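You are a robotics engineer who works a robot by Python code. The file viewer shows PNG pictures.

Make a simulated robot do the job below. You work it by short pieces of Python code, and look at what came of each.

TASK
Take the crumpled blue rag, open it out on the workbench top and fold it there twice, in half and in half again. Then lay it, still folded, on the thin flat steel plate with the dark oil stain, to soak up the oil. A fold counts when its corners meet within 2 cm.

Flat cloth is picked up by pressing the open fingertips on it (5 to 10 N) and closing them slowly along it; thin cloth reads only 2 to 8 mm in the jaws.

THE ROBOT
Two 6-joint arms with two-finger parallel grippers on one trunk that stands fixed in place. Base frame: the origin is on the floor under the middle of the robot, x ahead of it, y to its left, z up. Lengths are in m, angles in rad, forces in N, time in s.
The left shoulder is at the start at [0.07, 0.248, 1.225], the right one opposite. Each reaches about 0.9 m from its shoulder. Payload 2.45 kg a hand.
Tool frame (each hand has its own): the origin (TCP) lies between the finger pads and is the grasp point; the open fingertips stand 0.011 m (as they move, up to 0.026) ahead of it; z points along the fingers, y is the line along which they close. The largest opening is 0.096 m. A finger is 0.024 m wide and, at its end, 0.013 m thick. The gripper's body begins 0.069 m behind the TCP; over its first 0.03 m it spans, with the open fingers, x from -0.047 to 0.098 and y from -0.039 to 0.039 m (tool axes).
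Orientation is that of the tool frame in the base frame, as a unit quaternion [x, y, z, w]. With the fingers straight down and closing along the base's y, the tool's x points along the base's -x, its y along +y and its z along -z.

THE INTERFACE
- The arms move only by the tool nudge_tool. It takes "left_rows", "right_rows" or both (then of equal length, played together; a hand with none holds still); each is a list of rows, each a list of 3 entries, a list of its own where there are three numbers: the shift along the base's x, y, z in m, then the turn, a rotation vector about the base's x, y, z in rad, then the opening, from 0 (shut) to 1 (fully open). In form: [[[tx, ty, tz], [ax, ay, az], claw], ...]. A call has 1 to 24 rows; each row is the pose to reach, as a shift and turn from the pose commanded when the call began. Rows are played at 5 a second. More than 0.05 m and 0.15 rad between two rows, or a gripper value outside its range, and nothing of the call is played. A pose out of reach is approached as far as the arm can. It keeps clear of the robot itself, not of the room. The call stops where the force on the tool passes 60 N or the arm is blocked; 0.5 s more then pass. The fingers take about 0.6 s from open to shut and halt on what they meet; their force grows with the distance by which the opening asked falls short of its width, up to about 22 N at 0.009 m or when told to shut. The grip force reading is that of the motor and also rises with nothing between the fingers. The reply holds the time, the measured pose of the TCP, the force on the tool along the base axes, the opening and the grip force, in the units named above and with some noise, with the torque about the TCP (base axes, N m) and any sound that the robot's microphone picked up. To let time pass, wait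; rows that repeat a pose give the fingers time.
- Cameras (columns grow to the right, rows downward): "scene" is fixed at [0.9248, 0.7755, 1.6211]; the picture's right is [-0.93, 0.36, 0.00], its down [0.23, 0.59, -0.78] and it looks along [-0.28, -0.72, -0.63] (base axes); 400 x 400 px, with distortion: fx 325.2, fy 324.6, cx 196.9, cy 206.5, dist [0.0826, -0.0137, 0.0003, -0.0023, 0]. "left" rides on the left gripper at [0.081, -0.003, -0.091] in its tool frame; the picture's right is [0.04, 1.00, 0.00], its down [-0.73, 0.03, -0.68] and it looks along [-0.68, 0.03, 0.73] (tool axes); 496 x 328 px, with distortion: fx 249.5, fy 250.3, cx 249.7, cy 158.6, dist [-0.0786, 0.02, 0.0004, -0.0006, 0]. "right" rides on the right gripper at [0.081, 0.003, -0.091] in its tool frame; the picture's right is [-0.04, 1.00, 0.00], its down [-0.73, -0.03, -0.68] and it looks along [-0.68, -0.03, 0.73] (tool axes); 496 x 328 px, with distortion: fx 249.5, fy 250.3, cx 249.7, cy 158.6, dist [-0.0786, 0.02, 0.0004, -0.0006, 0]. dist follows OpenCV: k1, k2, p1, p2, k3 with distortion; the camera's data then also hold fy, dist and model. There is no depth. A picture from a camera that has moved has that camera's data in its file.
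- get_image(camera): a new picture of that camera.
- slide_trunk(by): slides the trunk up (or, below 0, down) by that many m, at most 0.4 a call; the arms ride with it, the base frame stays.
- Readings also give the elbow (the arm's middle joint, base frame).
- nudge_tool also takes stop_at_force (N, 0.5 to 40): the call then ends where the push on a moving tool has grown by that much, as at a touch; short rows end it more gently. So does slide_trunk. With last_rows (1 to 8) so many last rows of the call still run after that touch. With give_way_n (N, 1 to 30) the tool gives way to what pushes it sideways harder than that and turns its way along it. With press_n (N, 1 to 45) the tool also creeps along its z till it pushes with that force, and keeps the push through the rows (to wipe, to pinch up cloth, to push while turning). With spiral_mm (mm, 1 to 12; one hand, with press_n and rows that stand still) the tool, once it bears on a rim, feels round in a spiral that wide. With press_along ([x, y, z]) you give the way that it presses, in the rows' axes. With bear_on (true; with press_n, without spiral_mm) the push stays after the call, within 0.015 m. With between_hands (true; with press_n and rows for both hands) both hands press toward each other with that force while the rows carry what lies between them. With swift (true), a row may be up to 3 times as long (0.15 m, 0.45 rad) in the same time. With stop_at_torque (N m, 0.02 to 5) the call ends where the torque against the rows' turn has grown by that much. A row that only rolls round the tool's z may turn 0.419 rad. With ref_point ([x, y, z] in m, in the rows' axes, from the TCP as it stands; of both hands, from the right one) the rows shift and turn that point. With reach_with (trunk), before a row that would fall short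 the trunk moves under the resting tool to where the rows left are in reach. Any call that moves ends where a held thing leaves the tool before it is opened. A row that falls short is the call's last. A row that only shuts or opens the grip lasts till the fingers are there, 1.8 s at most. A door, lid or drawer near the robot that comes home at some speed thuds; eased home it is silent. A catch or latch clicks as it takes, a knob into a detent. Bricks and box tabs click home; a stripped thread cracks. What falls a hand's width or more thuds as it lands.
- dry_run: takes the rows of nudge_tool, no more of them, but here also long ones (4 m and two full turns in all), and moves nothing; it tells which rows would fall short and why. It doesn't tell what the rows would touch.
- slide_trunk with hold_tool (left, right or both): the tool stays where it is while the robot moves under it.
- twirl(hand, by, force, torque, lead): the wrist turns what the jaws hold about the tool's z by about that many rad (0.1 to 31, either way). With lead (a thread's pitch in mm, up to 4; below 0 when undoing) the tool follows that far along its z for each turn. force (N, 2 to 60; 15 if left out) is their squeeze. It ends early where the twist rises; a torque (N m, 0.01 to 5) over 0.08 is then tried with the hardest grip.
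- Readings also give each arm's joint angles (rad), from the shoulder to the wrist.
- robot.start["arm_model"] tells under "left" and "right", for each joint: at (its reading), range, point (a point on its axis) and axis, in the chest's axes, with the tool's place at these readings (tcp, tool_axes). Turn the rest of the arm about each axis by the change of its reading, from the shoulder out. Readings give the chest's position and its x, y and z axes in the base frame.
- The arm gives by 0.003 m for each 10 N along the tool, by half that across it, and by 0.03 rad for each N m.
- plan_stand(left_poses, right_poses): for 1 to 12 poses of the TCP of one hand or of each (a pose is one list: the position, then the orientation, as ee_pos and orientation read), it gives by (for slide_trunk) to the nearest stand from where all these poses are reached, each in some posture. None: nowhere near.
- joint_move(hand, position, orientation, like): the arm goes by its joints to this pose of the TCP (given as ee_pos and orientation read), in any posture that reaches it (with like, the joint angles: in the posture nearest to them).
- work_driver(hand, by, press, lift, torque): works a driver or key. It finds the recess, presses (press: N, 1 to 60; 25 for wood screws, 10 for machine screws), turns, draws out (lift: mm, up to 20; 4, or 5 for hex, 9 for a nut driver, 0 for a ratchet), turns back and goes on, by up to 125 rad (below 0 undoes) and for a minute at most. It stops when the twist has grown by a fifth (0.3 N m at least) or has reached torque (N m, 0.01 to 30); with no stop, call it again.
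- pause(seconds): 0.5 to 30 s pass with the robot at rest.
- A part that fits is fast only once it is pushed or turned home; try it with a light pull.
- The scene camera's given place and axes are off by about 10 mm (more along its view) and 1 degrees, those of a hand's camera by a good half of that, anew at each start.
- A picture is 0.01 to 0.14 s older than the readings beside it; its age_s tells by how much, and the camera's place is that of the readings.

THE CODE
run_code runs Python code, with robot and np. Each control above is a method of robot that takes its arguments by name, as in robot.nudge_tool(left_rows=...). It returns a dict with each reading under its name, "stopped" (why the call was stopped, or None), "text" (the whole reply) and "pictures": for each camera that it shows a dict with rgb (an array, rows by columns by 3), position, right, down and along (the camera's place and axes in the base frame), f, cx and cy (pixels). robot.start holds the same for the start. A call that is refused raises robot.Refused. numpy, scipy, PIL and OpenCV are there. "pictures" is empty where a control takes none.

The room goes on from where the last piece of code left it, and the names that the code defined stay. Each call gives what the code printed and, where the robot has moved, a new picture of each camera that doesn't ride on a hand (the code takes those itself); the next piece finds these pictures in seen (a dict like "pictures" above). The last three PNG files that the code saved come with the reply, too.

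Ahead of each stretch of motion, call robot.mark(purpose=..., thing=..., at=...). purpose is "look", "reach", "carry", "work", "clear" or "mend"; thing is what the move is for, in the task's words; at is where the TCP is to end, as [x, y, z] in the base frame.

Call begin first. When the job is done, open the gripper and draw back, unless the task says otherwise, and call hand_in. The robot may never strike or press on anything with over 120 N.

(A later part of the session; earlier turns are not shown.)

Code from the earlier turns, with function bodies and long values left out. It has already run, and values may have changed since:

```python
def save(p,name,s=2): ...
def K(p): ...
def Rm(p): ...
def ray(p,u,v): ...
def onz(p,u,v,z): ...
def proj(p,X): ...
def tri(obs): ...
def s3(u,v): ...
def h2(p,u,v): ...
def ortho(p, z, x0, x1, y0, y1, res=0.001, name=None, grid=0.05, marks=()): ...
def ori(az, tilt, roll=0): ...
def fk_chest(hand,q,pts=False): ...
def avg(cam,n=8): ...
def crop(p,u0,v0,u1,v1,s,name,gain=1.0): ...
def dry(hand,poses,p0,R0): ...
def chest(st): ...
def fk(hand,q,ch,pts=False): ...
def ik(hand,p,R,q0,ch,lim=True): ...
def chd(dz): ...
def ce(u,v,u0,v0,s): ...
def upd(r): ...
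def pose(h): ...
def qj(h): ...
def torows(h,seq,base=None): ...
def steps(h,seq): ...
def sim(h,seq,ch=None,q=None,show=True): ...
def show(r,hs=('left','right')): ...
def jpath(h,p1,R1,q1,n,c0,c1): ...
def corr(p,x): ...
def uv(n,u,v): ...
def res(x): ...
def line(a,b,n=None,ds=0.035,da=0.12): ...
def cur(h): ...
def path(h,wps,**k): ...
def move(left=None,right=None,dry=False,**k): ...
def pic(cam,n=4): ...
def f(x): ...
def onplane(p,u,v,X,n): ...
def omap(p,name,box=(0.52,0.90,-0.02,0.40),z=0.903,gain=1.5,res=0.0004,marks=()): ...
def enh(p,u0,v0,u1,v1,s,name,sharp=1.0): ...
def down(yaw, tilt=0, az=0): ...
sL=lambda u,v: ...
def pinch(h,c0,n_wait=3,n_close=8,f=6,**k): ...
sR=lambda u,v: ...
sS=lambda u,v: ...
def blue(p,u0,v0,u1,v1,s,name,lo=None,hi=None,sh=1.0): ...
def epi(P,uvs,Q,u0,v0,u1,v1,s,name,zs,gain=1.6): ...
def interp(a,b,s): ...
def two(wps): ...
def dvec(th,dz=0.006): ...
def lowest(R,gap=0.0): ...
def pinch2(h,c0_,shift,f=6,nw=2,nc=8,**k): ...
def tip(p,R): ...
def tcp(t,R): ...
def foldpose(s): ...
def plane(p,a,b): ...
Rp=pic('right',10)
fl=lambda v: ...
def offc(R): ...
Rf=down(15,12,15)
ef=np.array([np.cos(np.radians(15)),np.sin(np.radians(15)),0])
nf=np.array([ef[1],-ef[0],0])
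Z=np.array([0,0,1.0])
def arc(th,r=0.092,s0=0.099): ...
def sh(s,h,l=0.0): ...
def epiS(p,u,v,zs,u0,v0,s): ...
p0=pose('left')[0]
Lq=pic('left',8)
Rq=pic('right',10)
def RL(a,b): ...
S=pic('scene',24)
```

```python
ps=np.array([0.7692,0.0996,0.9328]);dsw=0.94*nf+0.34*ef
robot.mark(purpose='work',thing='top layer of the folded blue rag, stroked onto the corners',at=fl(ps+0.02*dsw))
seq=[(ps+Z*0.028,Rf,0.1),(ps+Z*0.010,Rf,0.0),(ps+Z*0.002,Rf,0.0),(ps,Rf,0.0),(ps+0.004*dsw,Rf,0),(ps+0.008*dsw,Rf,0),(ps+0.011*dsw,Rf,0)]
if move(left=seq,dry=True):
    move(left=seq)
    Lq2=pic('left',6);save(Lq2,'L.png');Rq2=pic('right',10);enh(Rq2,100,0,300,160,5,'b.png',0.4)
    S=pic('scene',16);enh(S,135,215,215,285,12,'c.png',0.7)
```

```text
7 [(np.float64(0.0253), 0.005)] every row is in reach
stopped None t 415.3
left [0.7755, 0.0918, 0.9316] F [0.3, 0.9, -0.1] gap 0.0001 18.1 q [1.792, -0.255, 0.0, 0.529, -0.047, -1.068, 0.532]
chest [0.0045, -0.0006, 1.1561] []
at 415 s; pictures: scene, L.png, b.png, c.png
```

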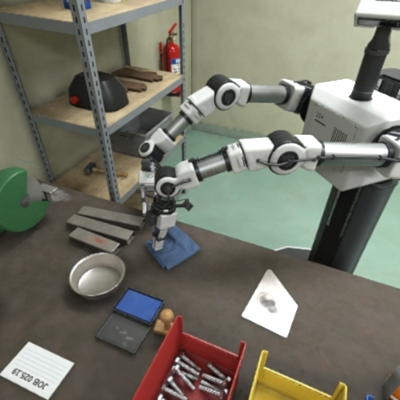

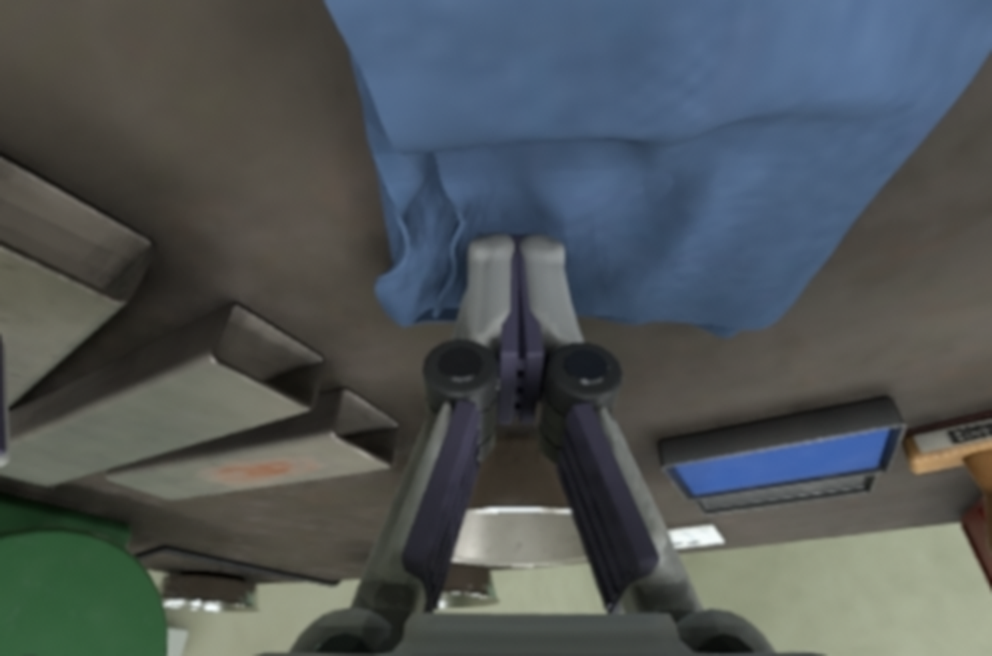

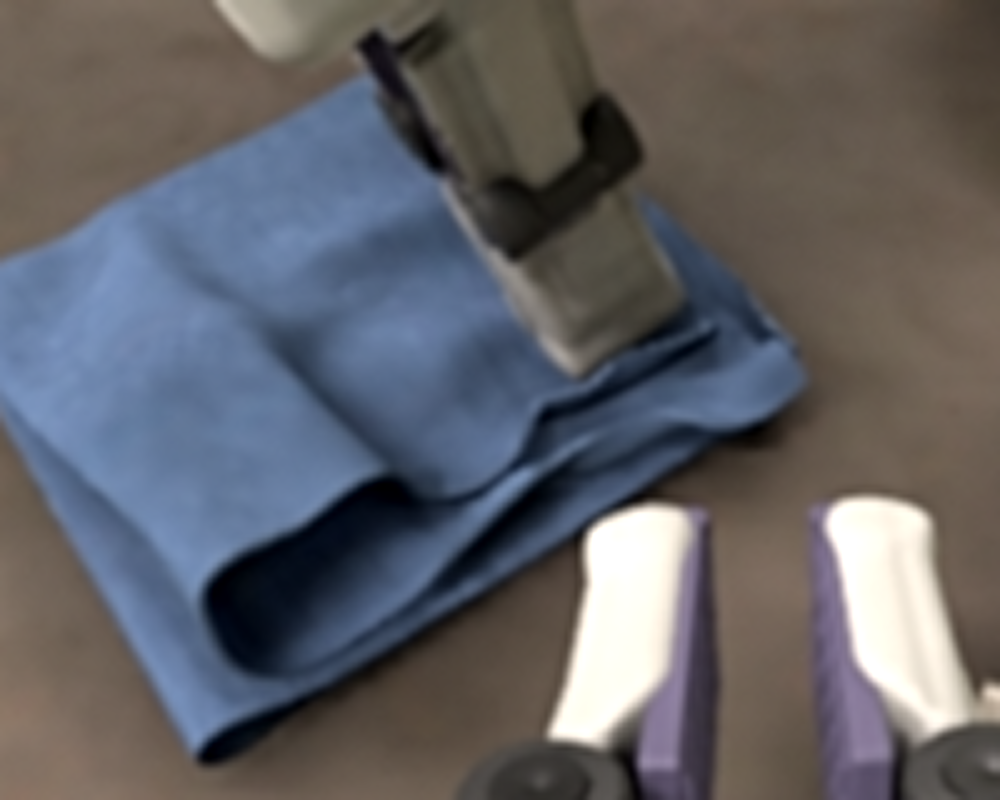

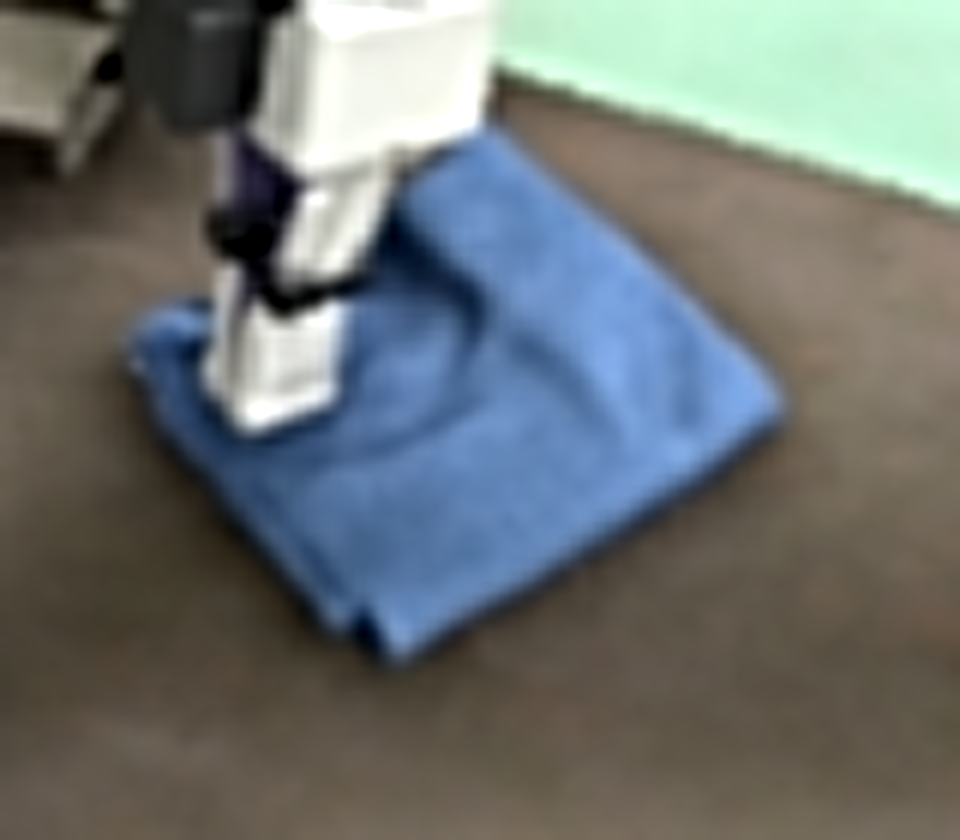

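```python
seq=[(ps+d*dsw,Rf,0) for d in (0.014,0.017,0.020,0.023)]
if move(left=seq,dry=True):
    move(left=seq)
    Lq2=pic('left',6);save(Lq2,'L.png');Rq2=pic('right',10);enh(Rq2,100,0,300,160,5,'b.png',0.4)
    S=pic('scene',16);enh(S,135,215,215,285,12,'c.png',0.7)
```

```text
4 [(np.float64(0.0042), 0.0081)] every row is in reach
stopped None t 416.9
left [0.784, 0.0805, 0.9337] F [0.0, -0.3, 0.7] gap 0.0001 18.1 q [1.655, -0.264, 0.0, 0.164, -0.091, -1.304, 0.548]
chest [0.0058, -0.0, 1.1361] []
at 417 s; pictures: scene, L.png, b.png, c.png
```

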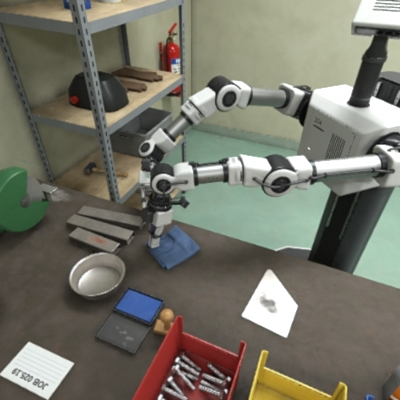

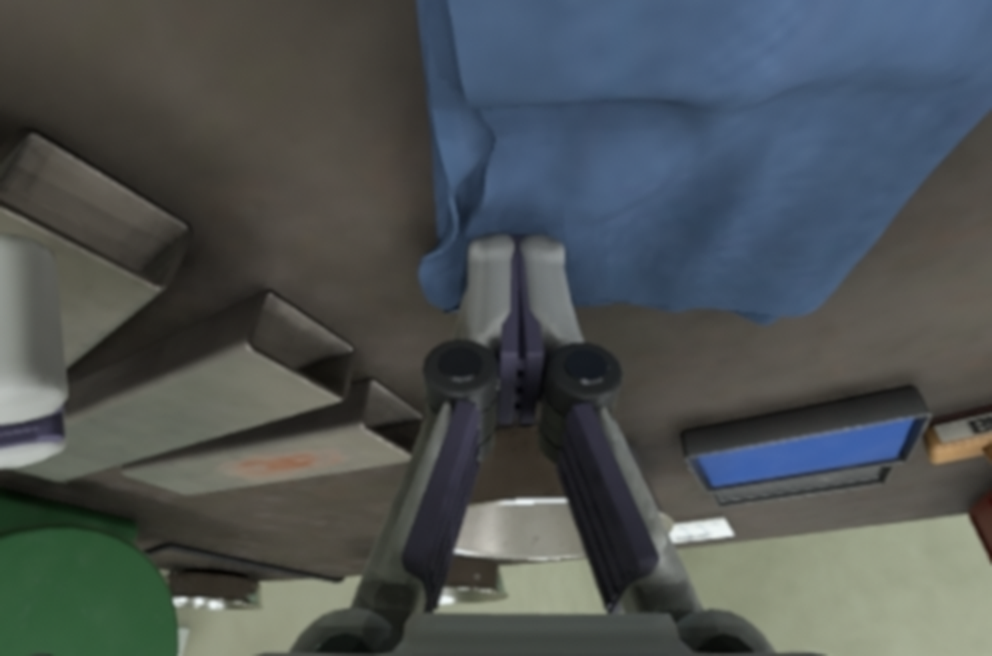

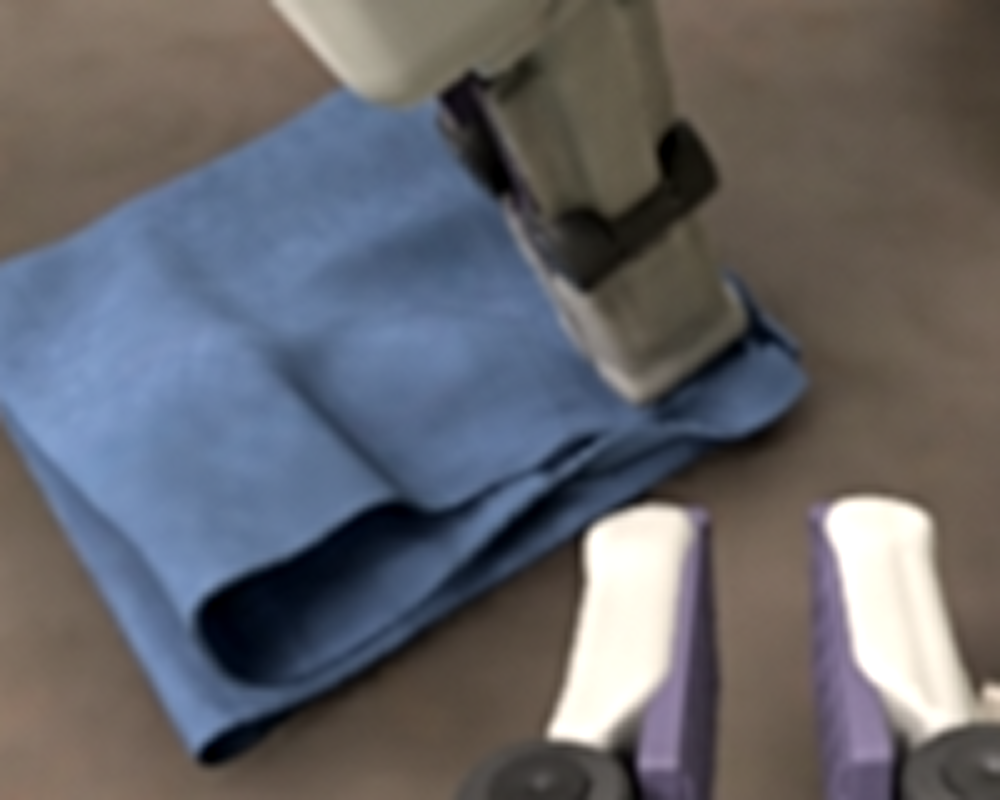

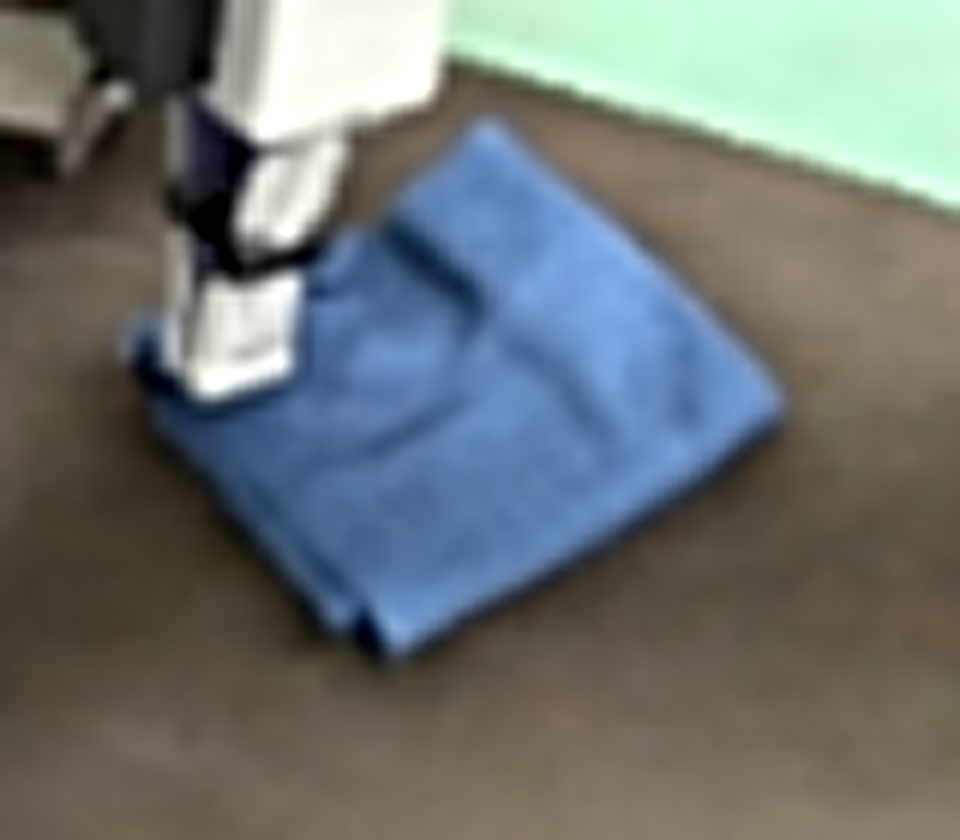

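```python
p0=pose('left')[0]
robot.mark(purpose='clear',thing='folded blue rag',at=fl(p0+Z*0.06-0.05*nf-0.02*ef))
move(left=[(p0+Z*0.010-0.001*ef,Rf,0.0),(p0+Z*0.035-0.012*nf-0.008*ef,Rf,0.2),(p0+Z*0.06-0.045*nf-0.02*ef,Rf,0.45)])
Lq=pic('left',10);save(Lq,'L.png');Rq=pic('right',10);enh(Rq,100,0,300,160,5,'b.png',0.4)
S=pic('scene',16);enh(S,135,215,215,285,12,'c.png',0.7)
```

```text
stopped None t 418.1
left [0.7505, 0.1195, 0.9952] F [0.8, 0.2, 1.1] gap 0.043 0.1 q [2.07, -0.232, 0.0, 0.866, 0.016, -0.997, 0.466]
chest [0.0039, -0.0001, 1.1365] []
at 418 s; pictures: scene, L.png, b.png, c.png
```

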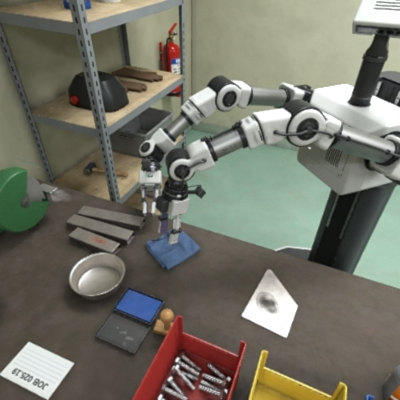

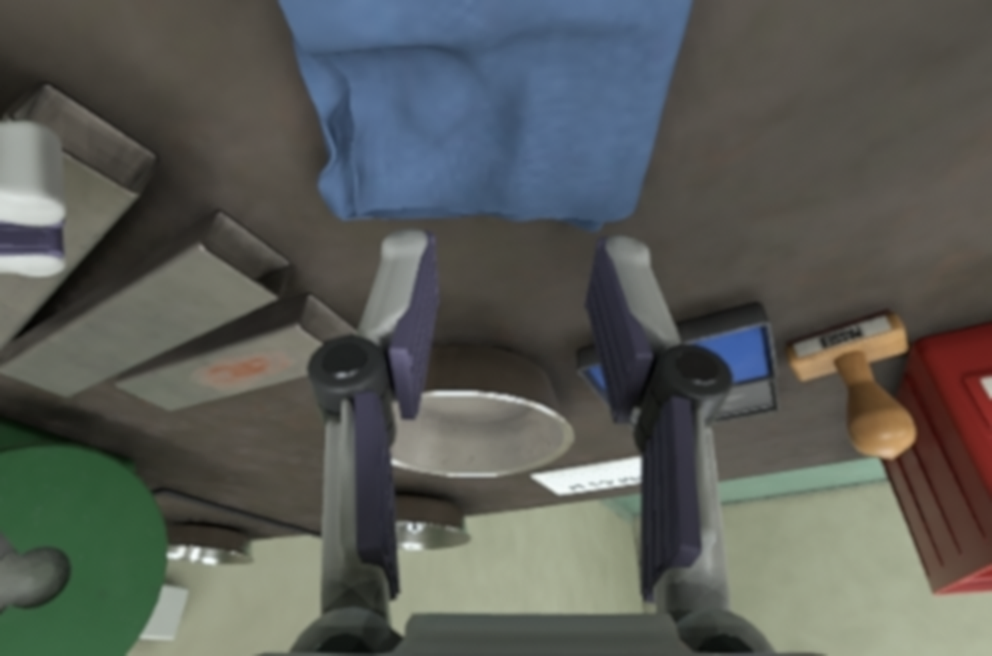

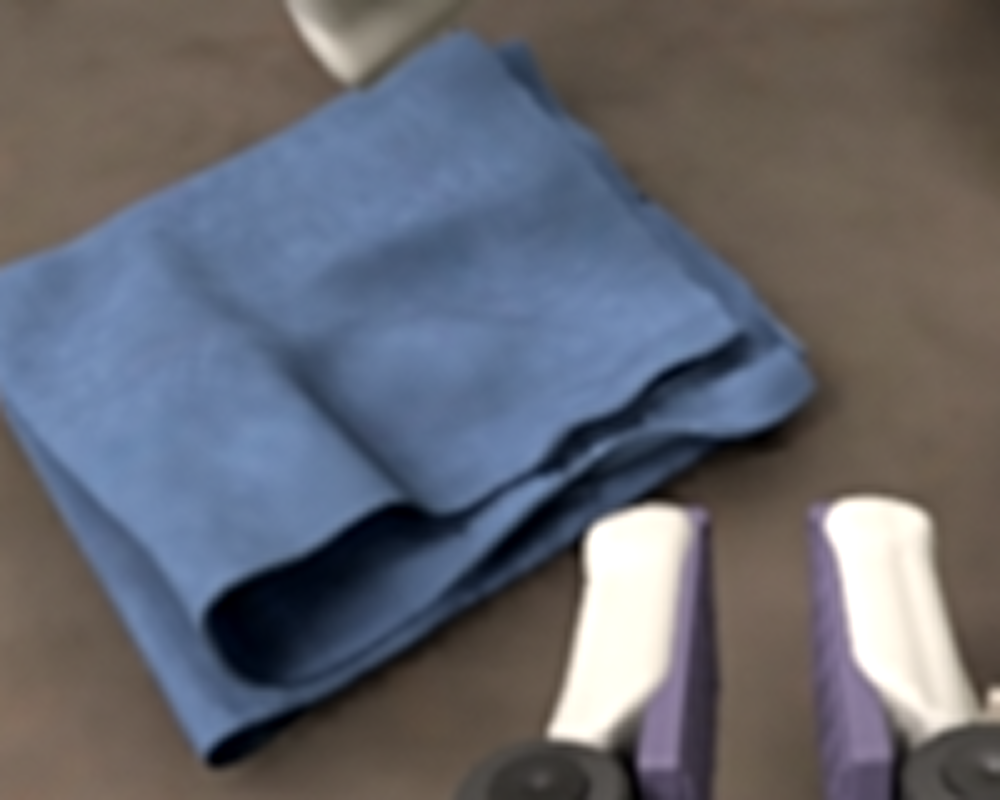

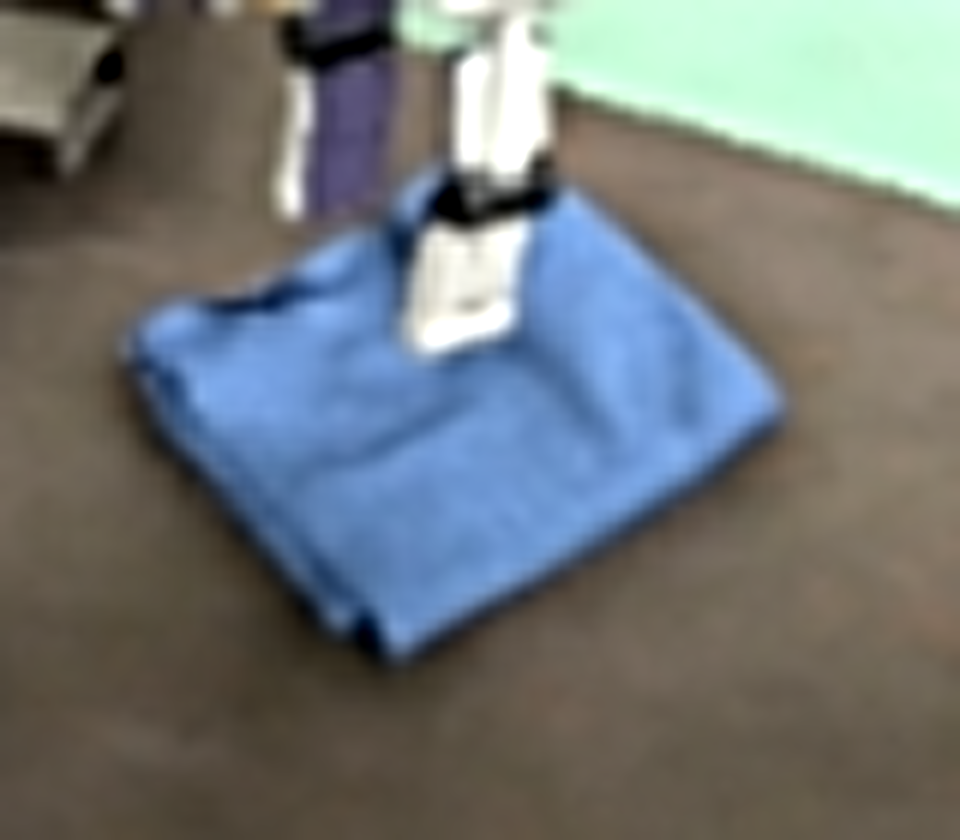

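```python
enh(Rq,215,45,275,100,17,'b.png',0.6)
enh(Lq,150,60,200,120,16,'a.png',0.7)
S=pic('scene',24);enh(S,139,230,164,255,38,'c.png',0.8)
for z in (0.903,0.908,0.913,0.918):
    for n_,a in [('D',(748,333)),('c',(817,385)),('B',(803,352))]:
        X=onz(Rq,*ce(*a,100,0,5),z);print(n_,z,X,np.round((proj(Lq,X)[0]-[150,60]+.5)*16),np.round((proj(S,X)[0]-[139,230]+.5)*38))
```

```text
D 0.903 [0.8043 0.0793 0.903 ] [594. 632.] [371. 685.]
c 0.903 [0.8116 0.0636 0.903 ] [282. 668.] [232. 577.]
B 0.903 [0.812  0.0714 0.903 ] [432. 706.] [251. 644.]
D 0.908 [0.8029 0.0752 0.908 ] [498. 660.] [369. 602.]
c 0.908 [0.81   0.0599 0.908 ] [189. 696.] [234. 497.]
B 0.908 [0.8104 0.0675 0.908 ] [339. 734.] [253. 562.]
D 0.913 [0.8015 0.0711 0.913 ] [398. 690.] [367. 519.]
c 0.913 [0.8084 0.0561 0.913 ] [ 92. 726.] [236. 418.]
B 0.913 [0.8088 0.0636 0.913 ] [241. 763.] [254. 481.]
D 0.918 [0.8001 0.0669 0.918 ] [293. 722.] [366. 436.]
c 0.918 [0.8068 0.0524 0.918 ] [-10. 757.] [238. 339.]
B 0.918 [0.8072 0.0596 0.918 ] [139. 793.] [256. 399.]
at 418 s; pictures: b.png, a.png, c.png
```

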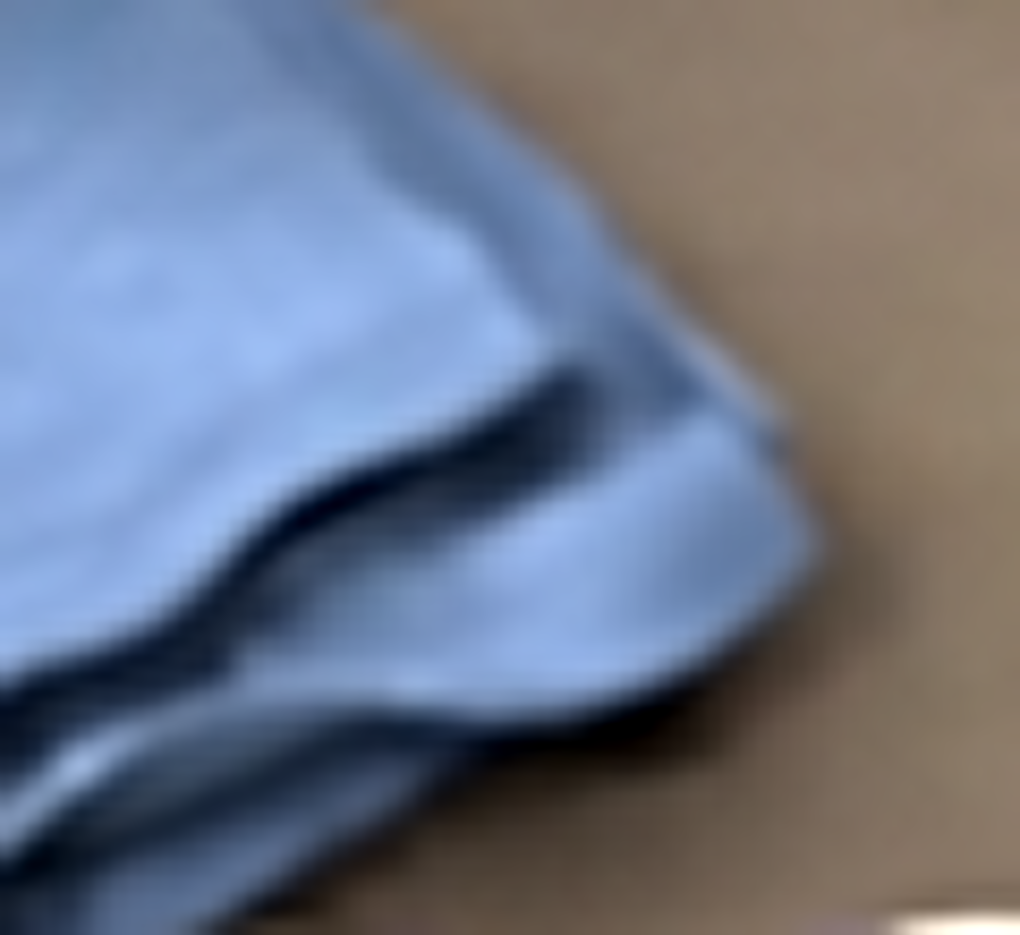

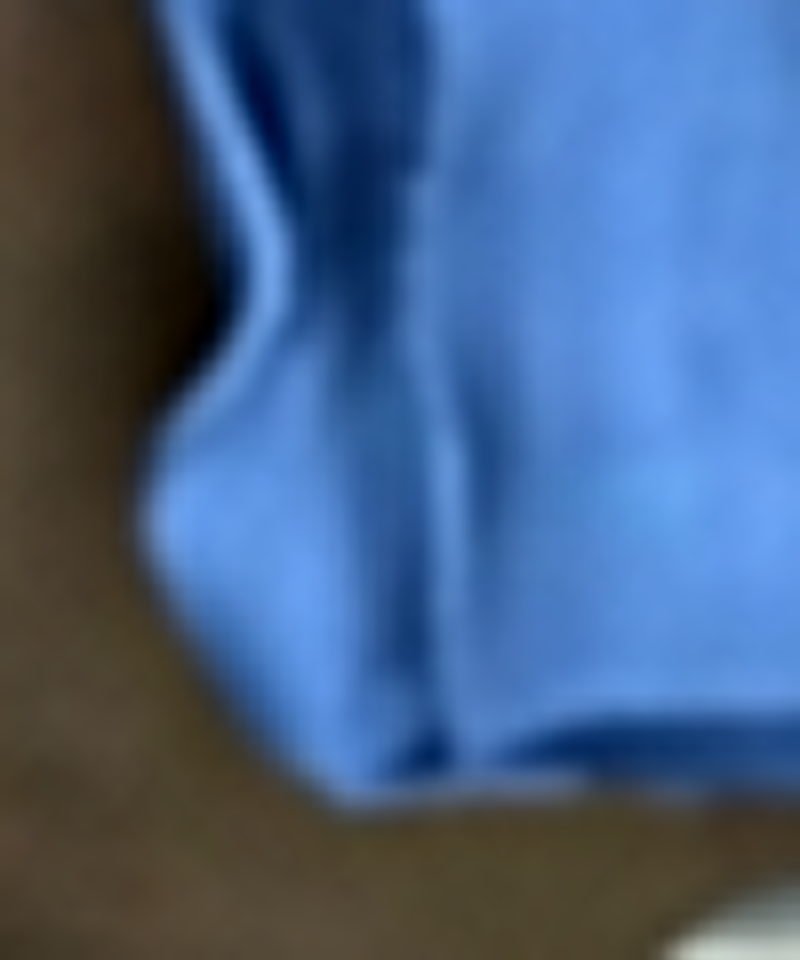

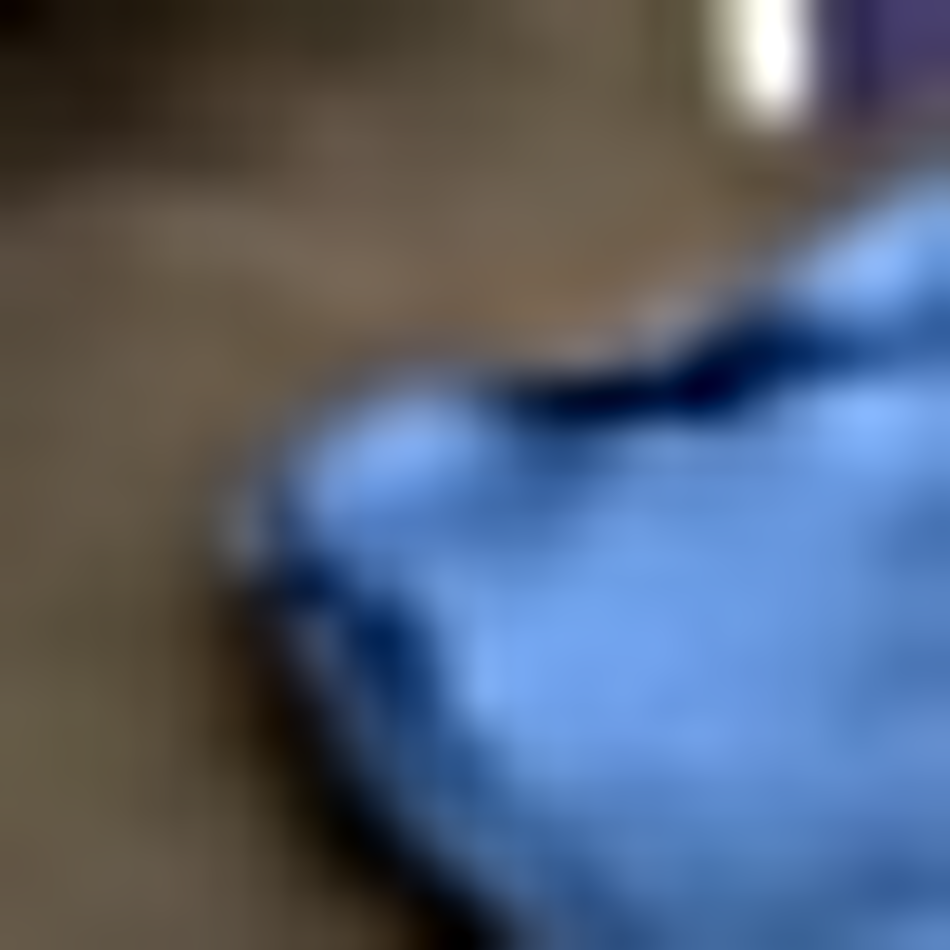

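```python
def edge_pts(p,z,box,side):
    g=ortho(p,z,*box,0.0003).astype(float);m=(g[...,2]-g[...,0])>12
    return m
omap(Rp,'a.png',box=(0.66,0.86,0.02,0.22),z=0.903,gain=1.8,res=0.0002)
omap(Rq,'b.png',box=(0.63,0.83,0.0,0.20),z=0.903,gain=1.8,res=0.0002)
print('then NR',onz(Rp,201,220,0.902),'T',onz(Rp,*ce(750,622,240,75,20),0.901))
print('now NR',onz(Rq,*ce(212,770,100,0,5),0.902))
for n_,a,b,c in [('outer',(462,30),(316,110),(402,666)),('inner',(529,44),(297,115),(338,632))]:
    print(n_,tri([(Rq,*ce(*a,100,0,5)),(Lq,*b),(S,*ce(*c,135,215,12))]),tri([(Rq,*ce(*a,100,0,5)),(S,*ce(*c,135,215,12))]))
enh(S,155,255,180,278,38,'c.png',0.8)
```

```text
then NR [0.7358 0.0586 0.902 ] T [0.8404 0.0932 0.901 ]
now NR [0.6924 0.0313 0.902 ]
outer (array([0.7777, 0.1846, 0.9039]), [0.0032, 0.004, 0.0027]) (array([0.7761, 0.1834, 0.9012]), [0.0014, 0.0014])
inner (array([0.7886, 0.1712, 0.9054]), [0.0026, 0.0027, 0.0021]) (array([0.7877, 0.1698, 0.9036]), [0.0015, 0.0015])
at 418 s; pictures: a.png, b.png, c.png
```

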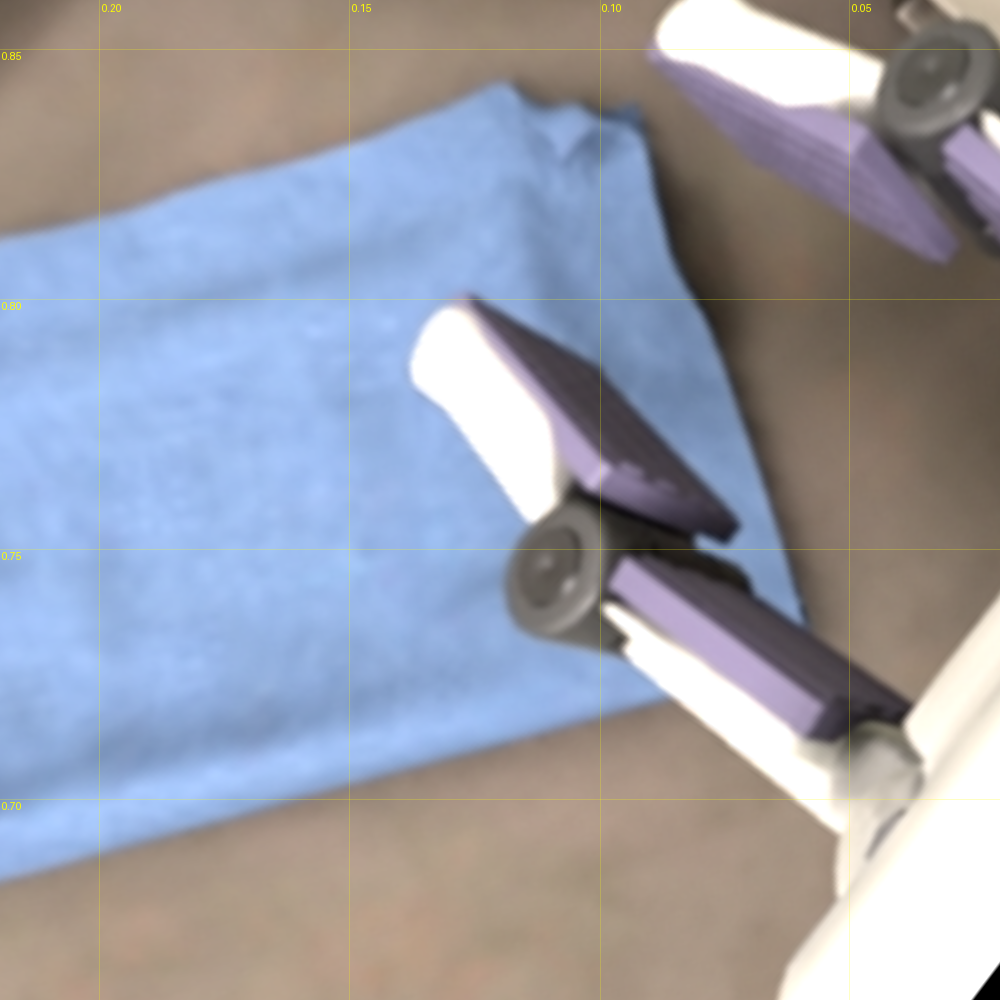

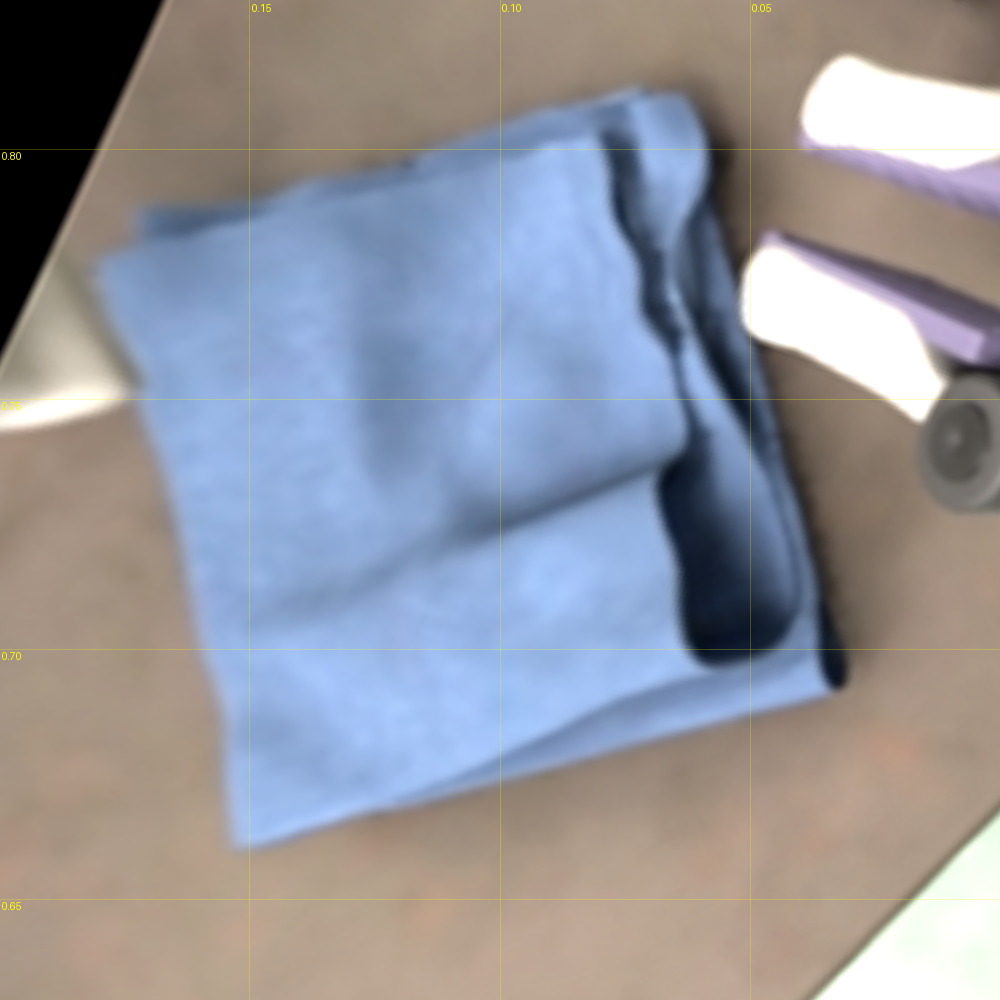

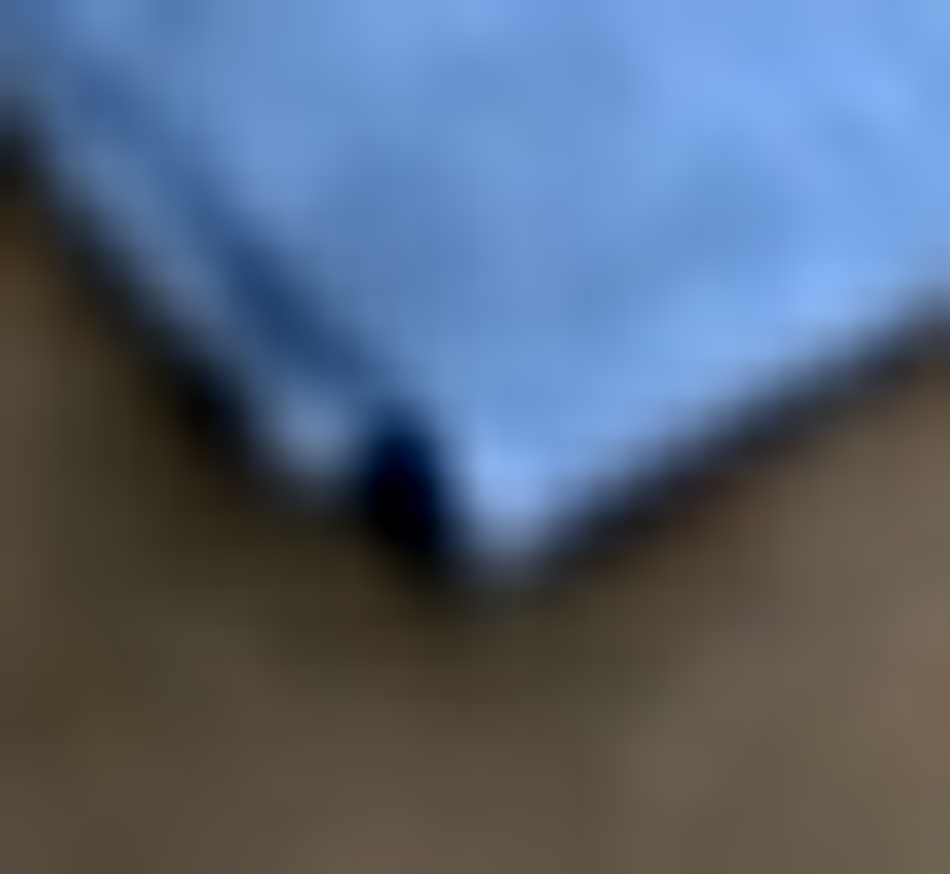

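```python
for uv_ in [(346,1),(331,55),(318,106)]: print(onz(Lq,*uv_,0.906))
for uv_ in [(460,32),(350,95),(100,215),(0,268)]: print('R',onz(Rq,*ce(*uv_,100,0,5),0.909))
S=pic('scene',16)
omap(S,'mS.png',box=(0.45,0.85,0.0,0.52),z=0.903,gain=1.0,res=0.0005)
```

```text
[0.698 0.161 0.906]
[0.7317 0.1709 0.906 ]
[0.7765 0.1853 0.906 ]
R [0.7759 0.1718 0.909 ]
R [0.7503 0.1632 0.909 ]
R [0.6965 0.1523 0.909 ]
R [0.6756 0.1472 0.909 ]
at 418 s; pictures: mS.png
```

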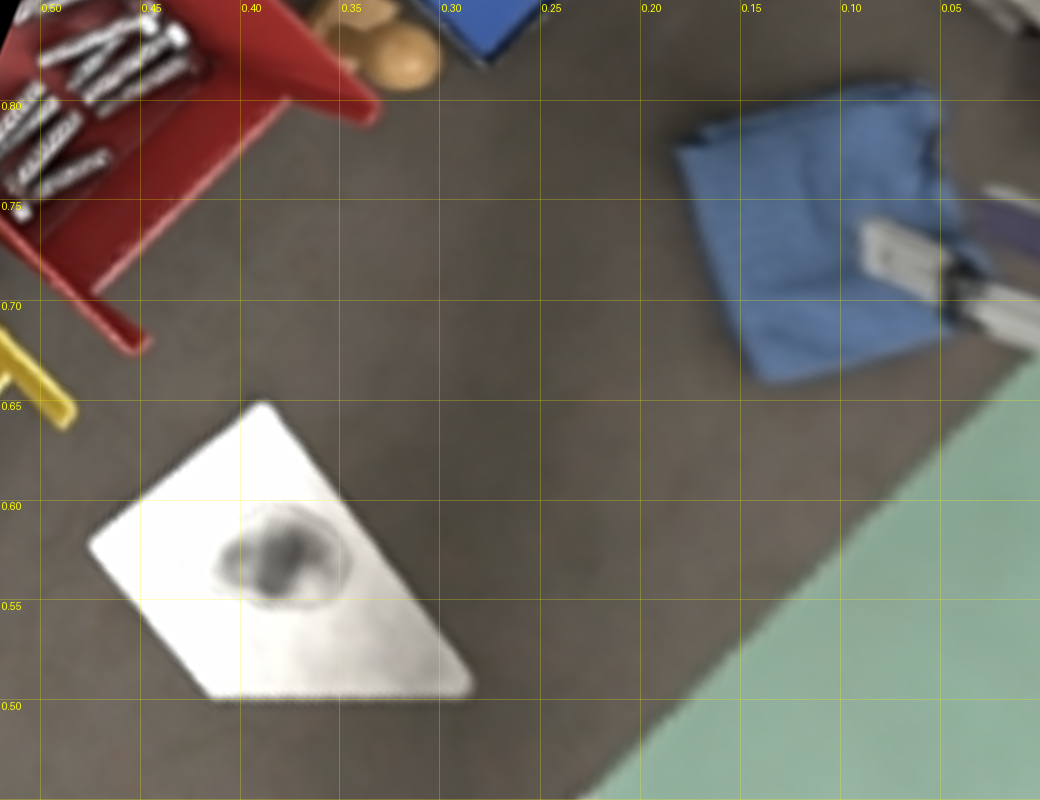

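```python
Rc=down(17);ec=np.array([np.cos(np.radians(17)),np.sin(np.radians(17)),0]);nc=np.array([ec[1],-ec[0],0])
pc=np.array([0.7225,0.158,0.928])
seq=path('left',[(pc+Z*0.04+0.004*nc,down(16.5,3,15),0.34,3),(pc+Z*0.016,Rc,0.32,2)])
if move(left=seq,dry=True):
    robot.mark(purpose='reach',thing='folded blue rag, at its second crease',at=fl(pc))
    move(left=seq)
    Lq=pic('left',6);save(Lq,'L.png')
    omap(Lq,'mL.png',box=(0.64,0.80,0.08,0.24),z=0.906,gain=1.5,res=0.0002,marks=[pc[:2],(pc+0.015*nc)[:2],(pc-0.015*nc)[:2]])
```

```text
5 [(np.float64(0.0172), 0.0548)] every row is in reach
stopped None t 420.5
left [0.7228, 0.1575, 0.9419] F [0.2, 0.0, -0.2] gap 0.03 0.0 q [1.965, -0.15, 0.0, 0.813, 0.061, -1.15, 0.412]
chest [0.0066, 0.0004, 1.1361] []
at 420 s; pictures: scene, L.png, mL.png
```

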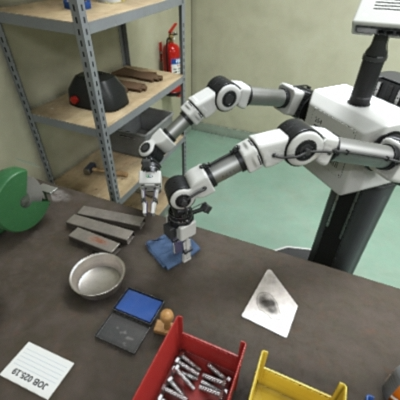

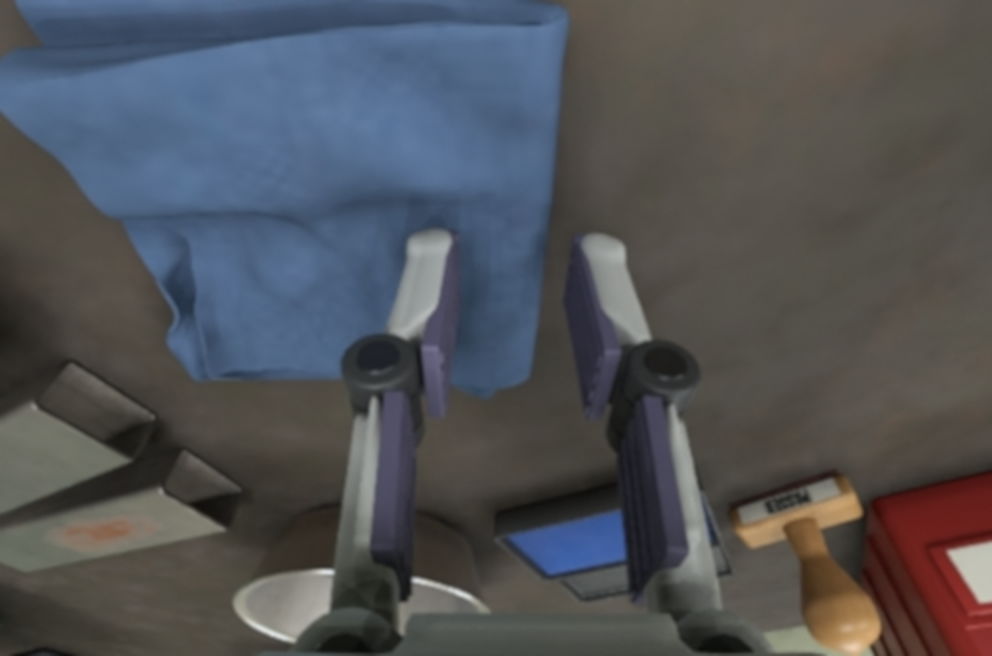

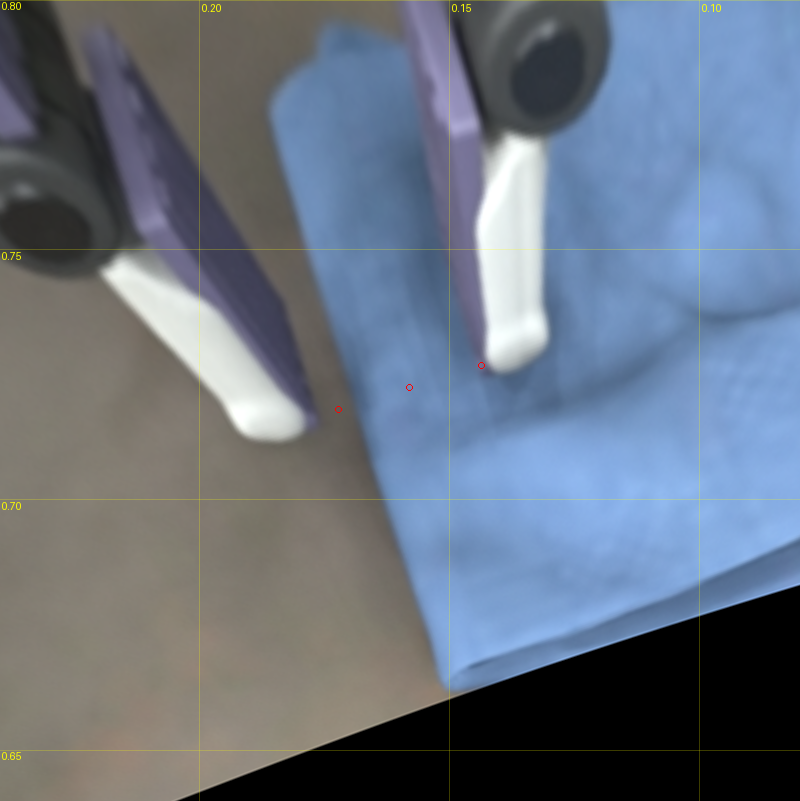

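```python
pc=pc-0.0025*nc
move(left=[(pc+Z*0.006,Rc,0.32)])
r=upd(robot.nudge_tool(left_rows=[[[0,0,-0.004],[0,0,0],0.32],[[0,0,-0.008],[0,0,0],0.32]],stop_at_force=2.5));show(r,('left',))
robot.mark(purpose='reach',thing='folded blue rag, pinched at its second crease',at=fl(pc+0.013*nc))
pinch2('left',0.32,0.013*nc,f=6)
Lq=pic('left',6);save(Lq,'L.png');Rq=pic('right',8);enh(Rq,80,0,300,170,5,'b.png',0.4)
S=pic('scene',16);enh(S,135,215,215,285,12,'c.png',0.7)
```

```text
stopped None t 421.4
left [0.7219, 0.1595, 0.9328] F [-0.4, 0.0, 0.6] gap 0.0304 0.0 q [1.967, -0.147, 0.0, 0.846, 0.063, -1.112, 0.405]
chest [0.0066, 0.0004, 1.1361] []
stopped stopped in row 2 (left hand): the force on the tool changed by as much as was asked; the commanded pose now lies on the row's line, as far along as the tool got t 422.5
left [0.7227, 0.1591, 0.9306] F [0.5, -0.5, 1.2] gap 0.0304 0.4 q [1.958, -0.147, 0.0, 0.841, 0.063, -1.108, 0.405]
chest [0.0064, 0.0004, 1.1361] []
stopped None t 424.9
left [0.7267, 0.1468, 0.9286] F [0.3, 1.6, 5.7] gap 0.0061 14.3 q [1.934, -0.164, 0.0, 0.789, 0.065, -1.133, 0.428]
chest [0.0057, 0.0016, 1.1383] []
at 425 s; pictures: scene, L.png, b.png, c.png
```

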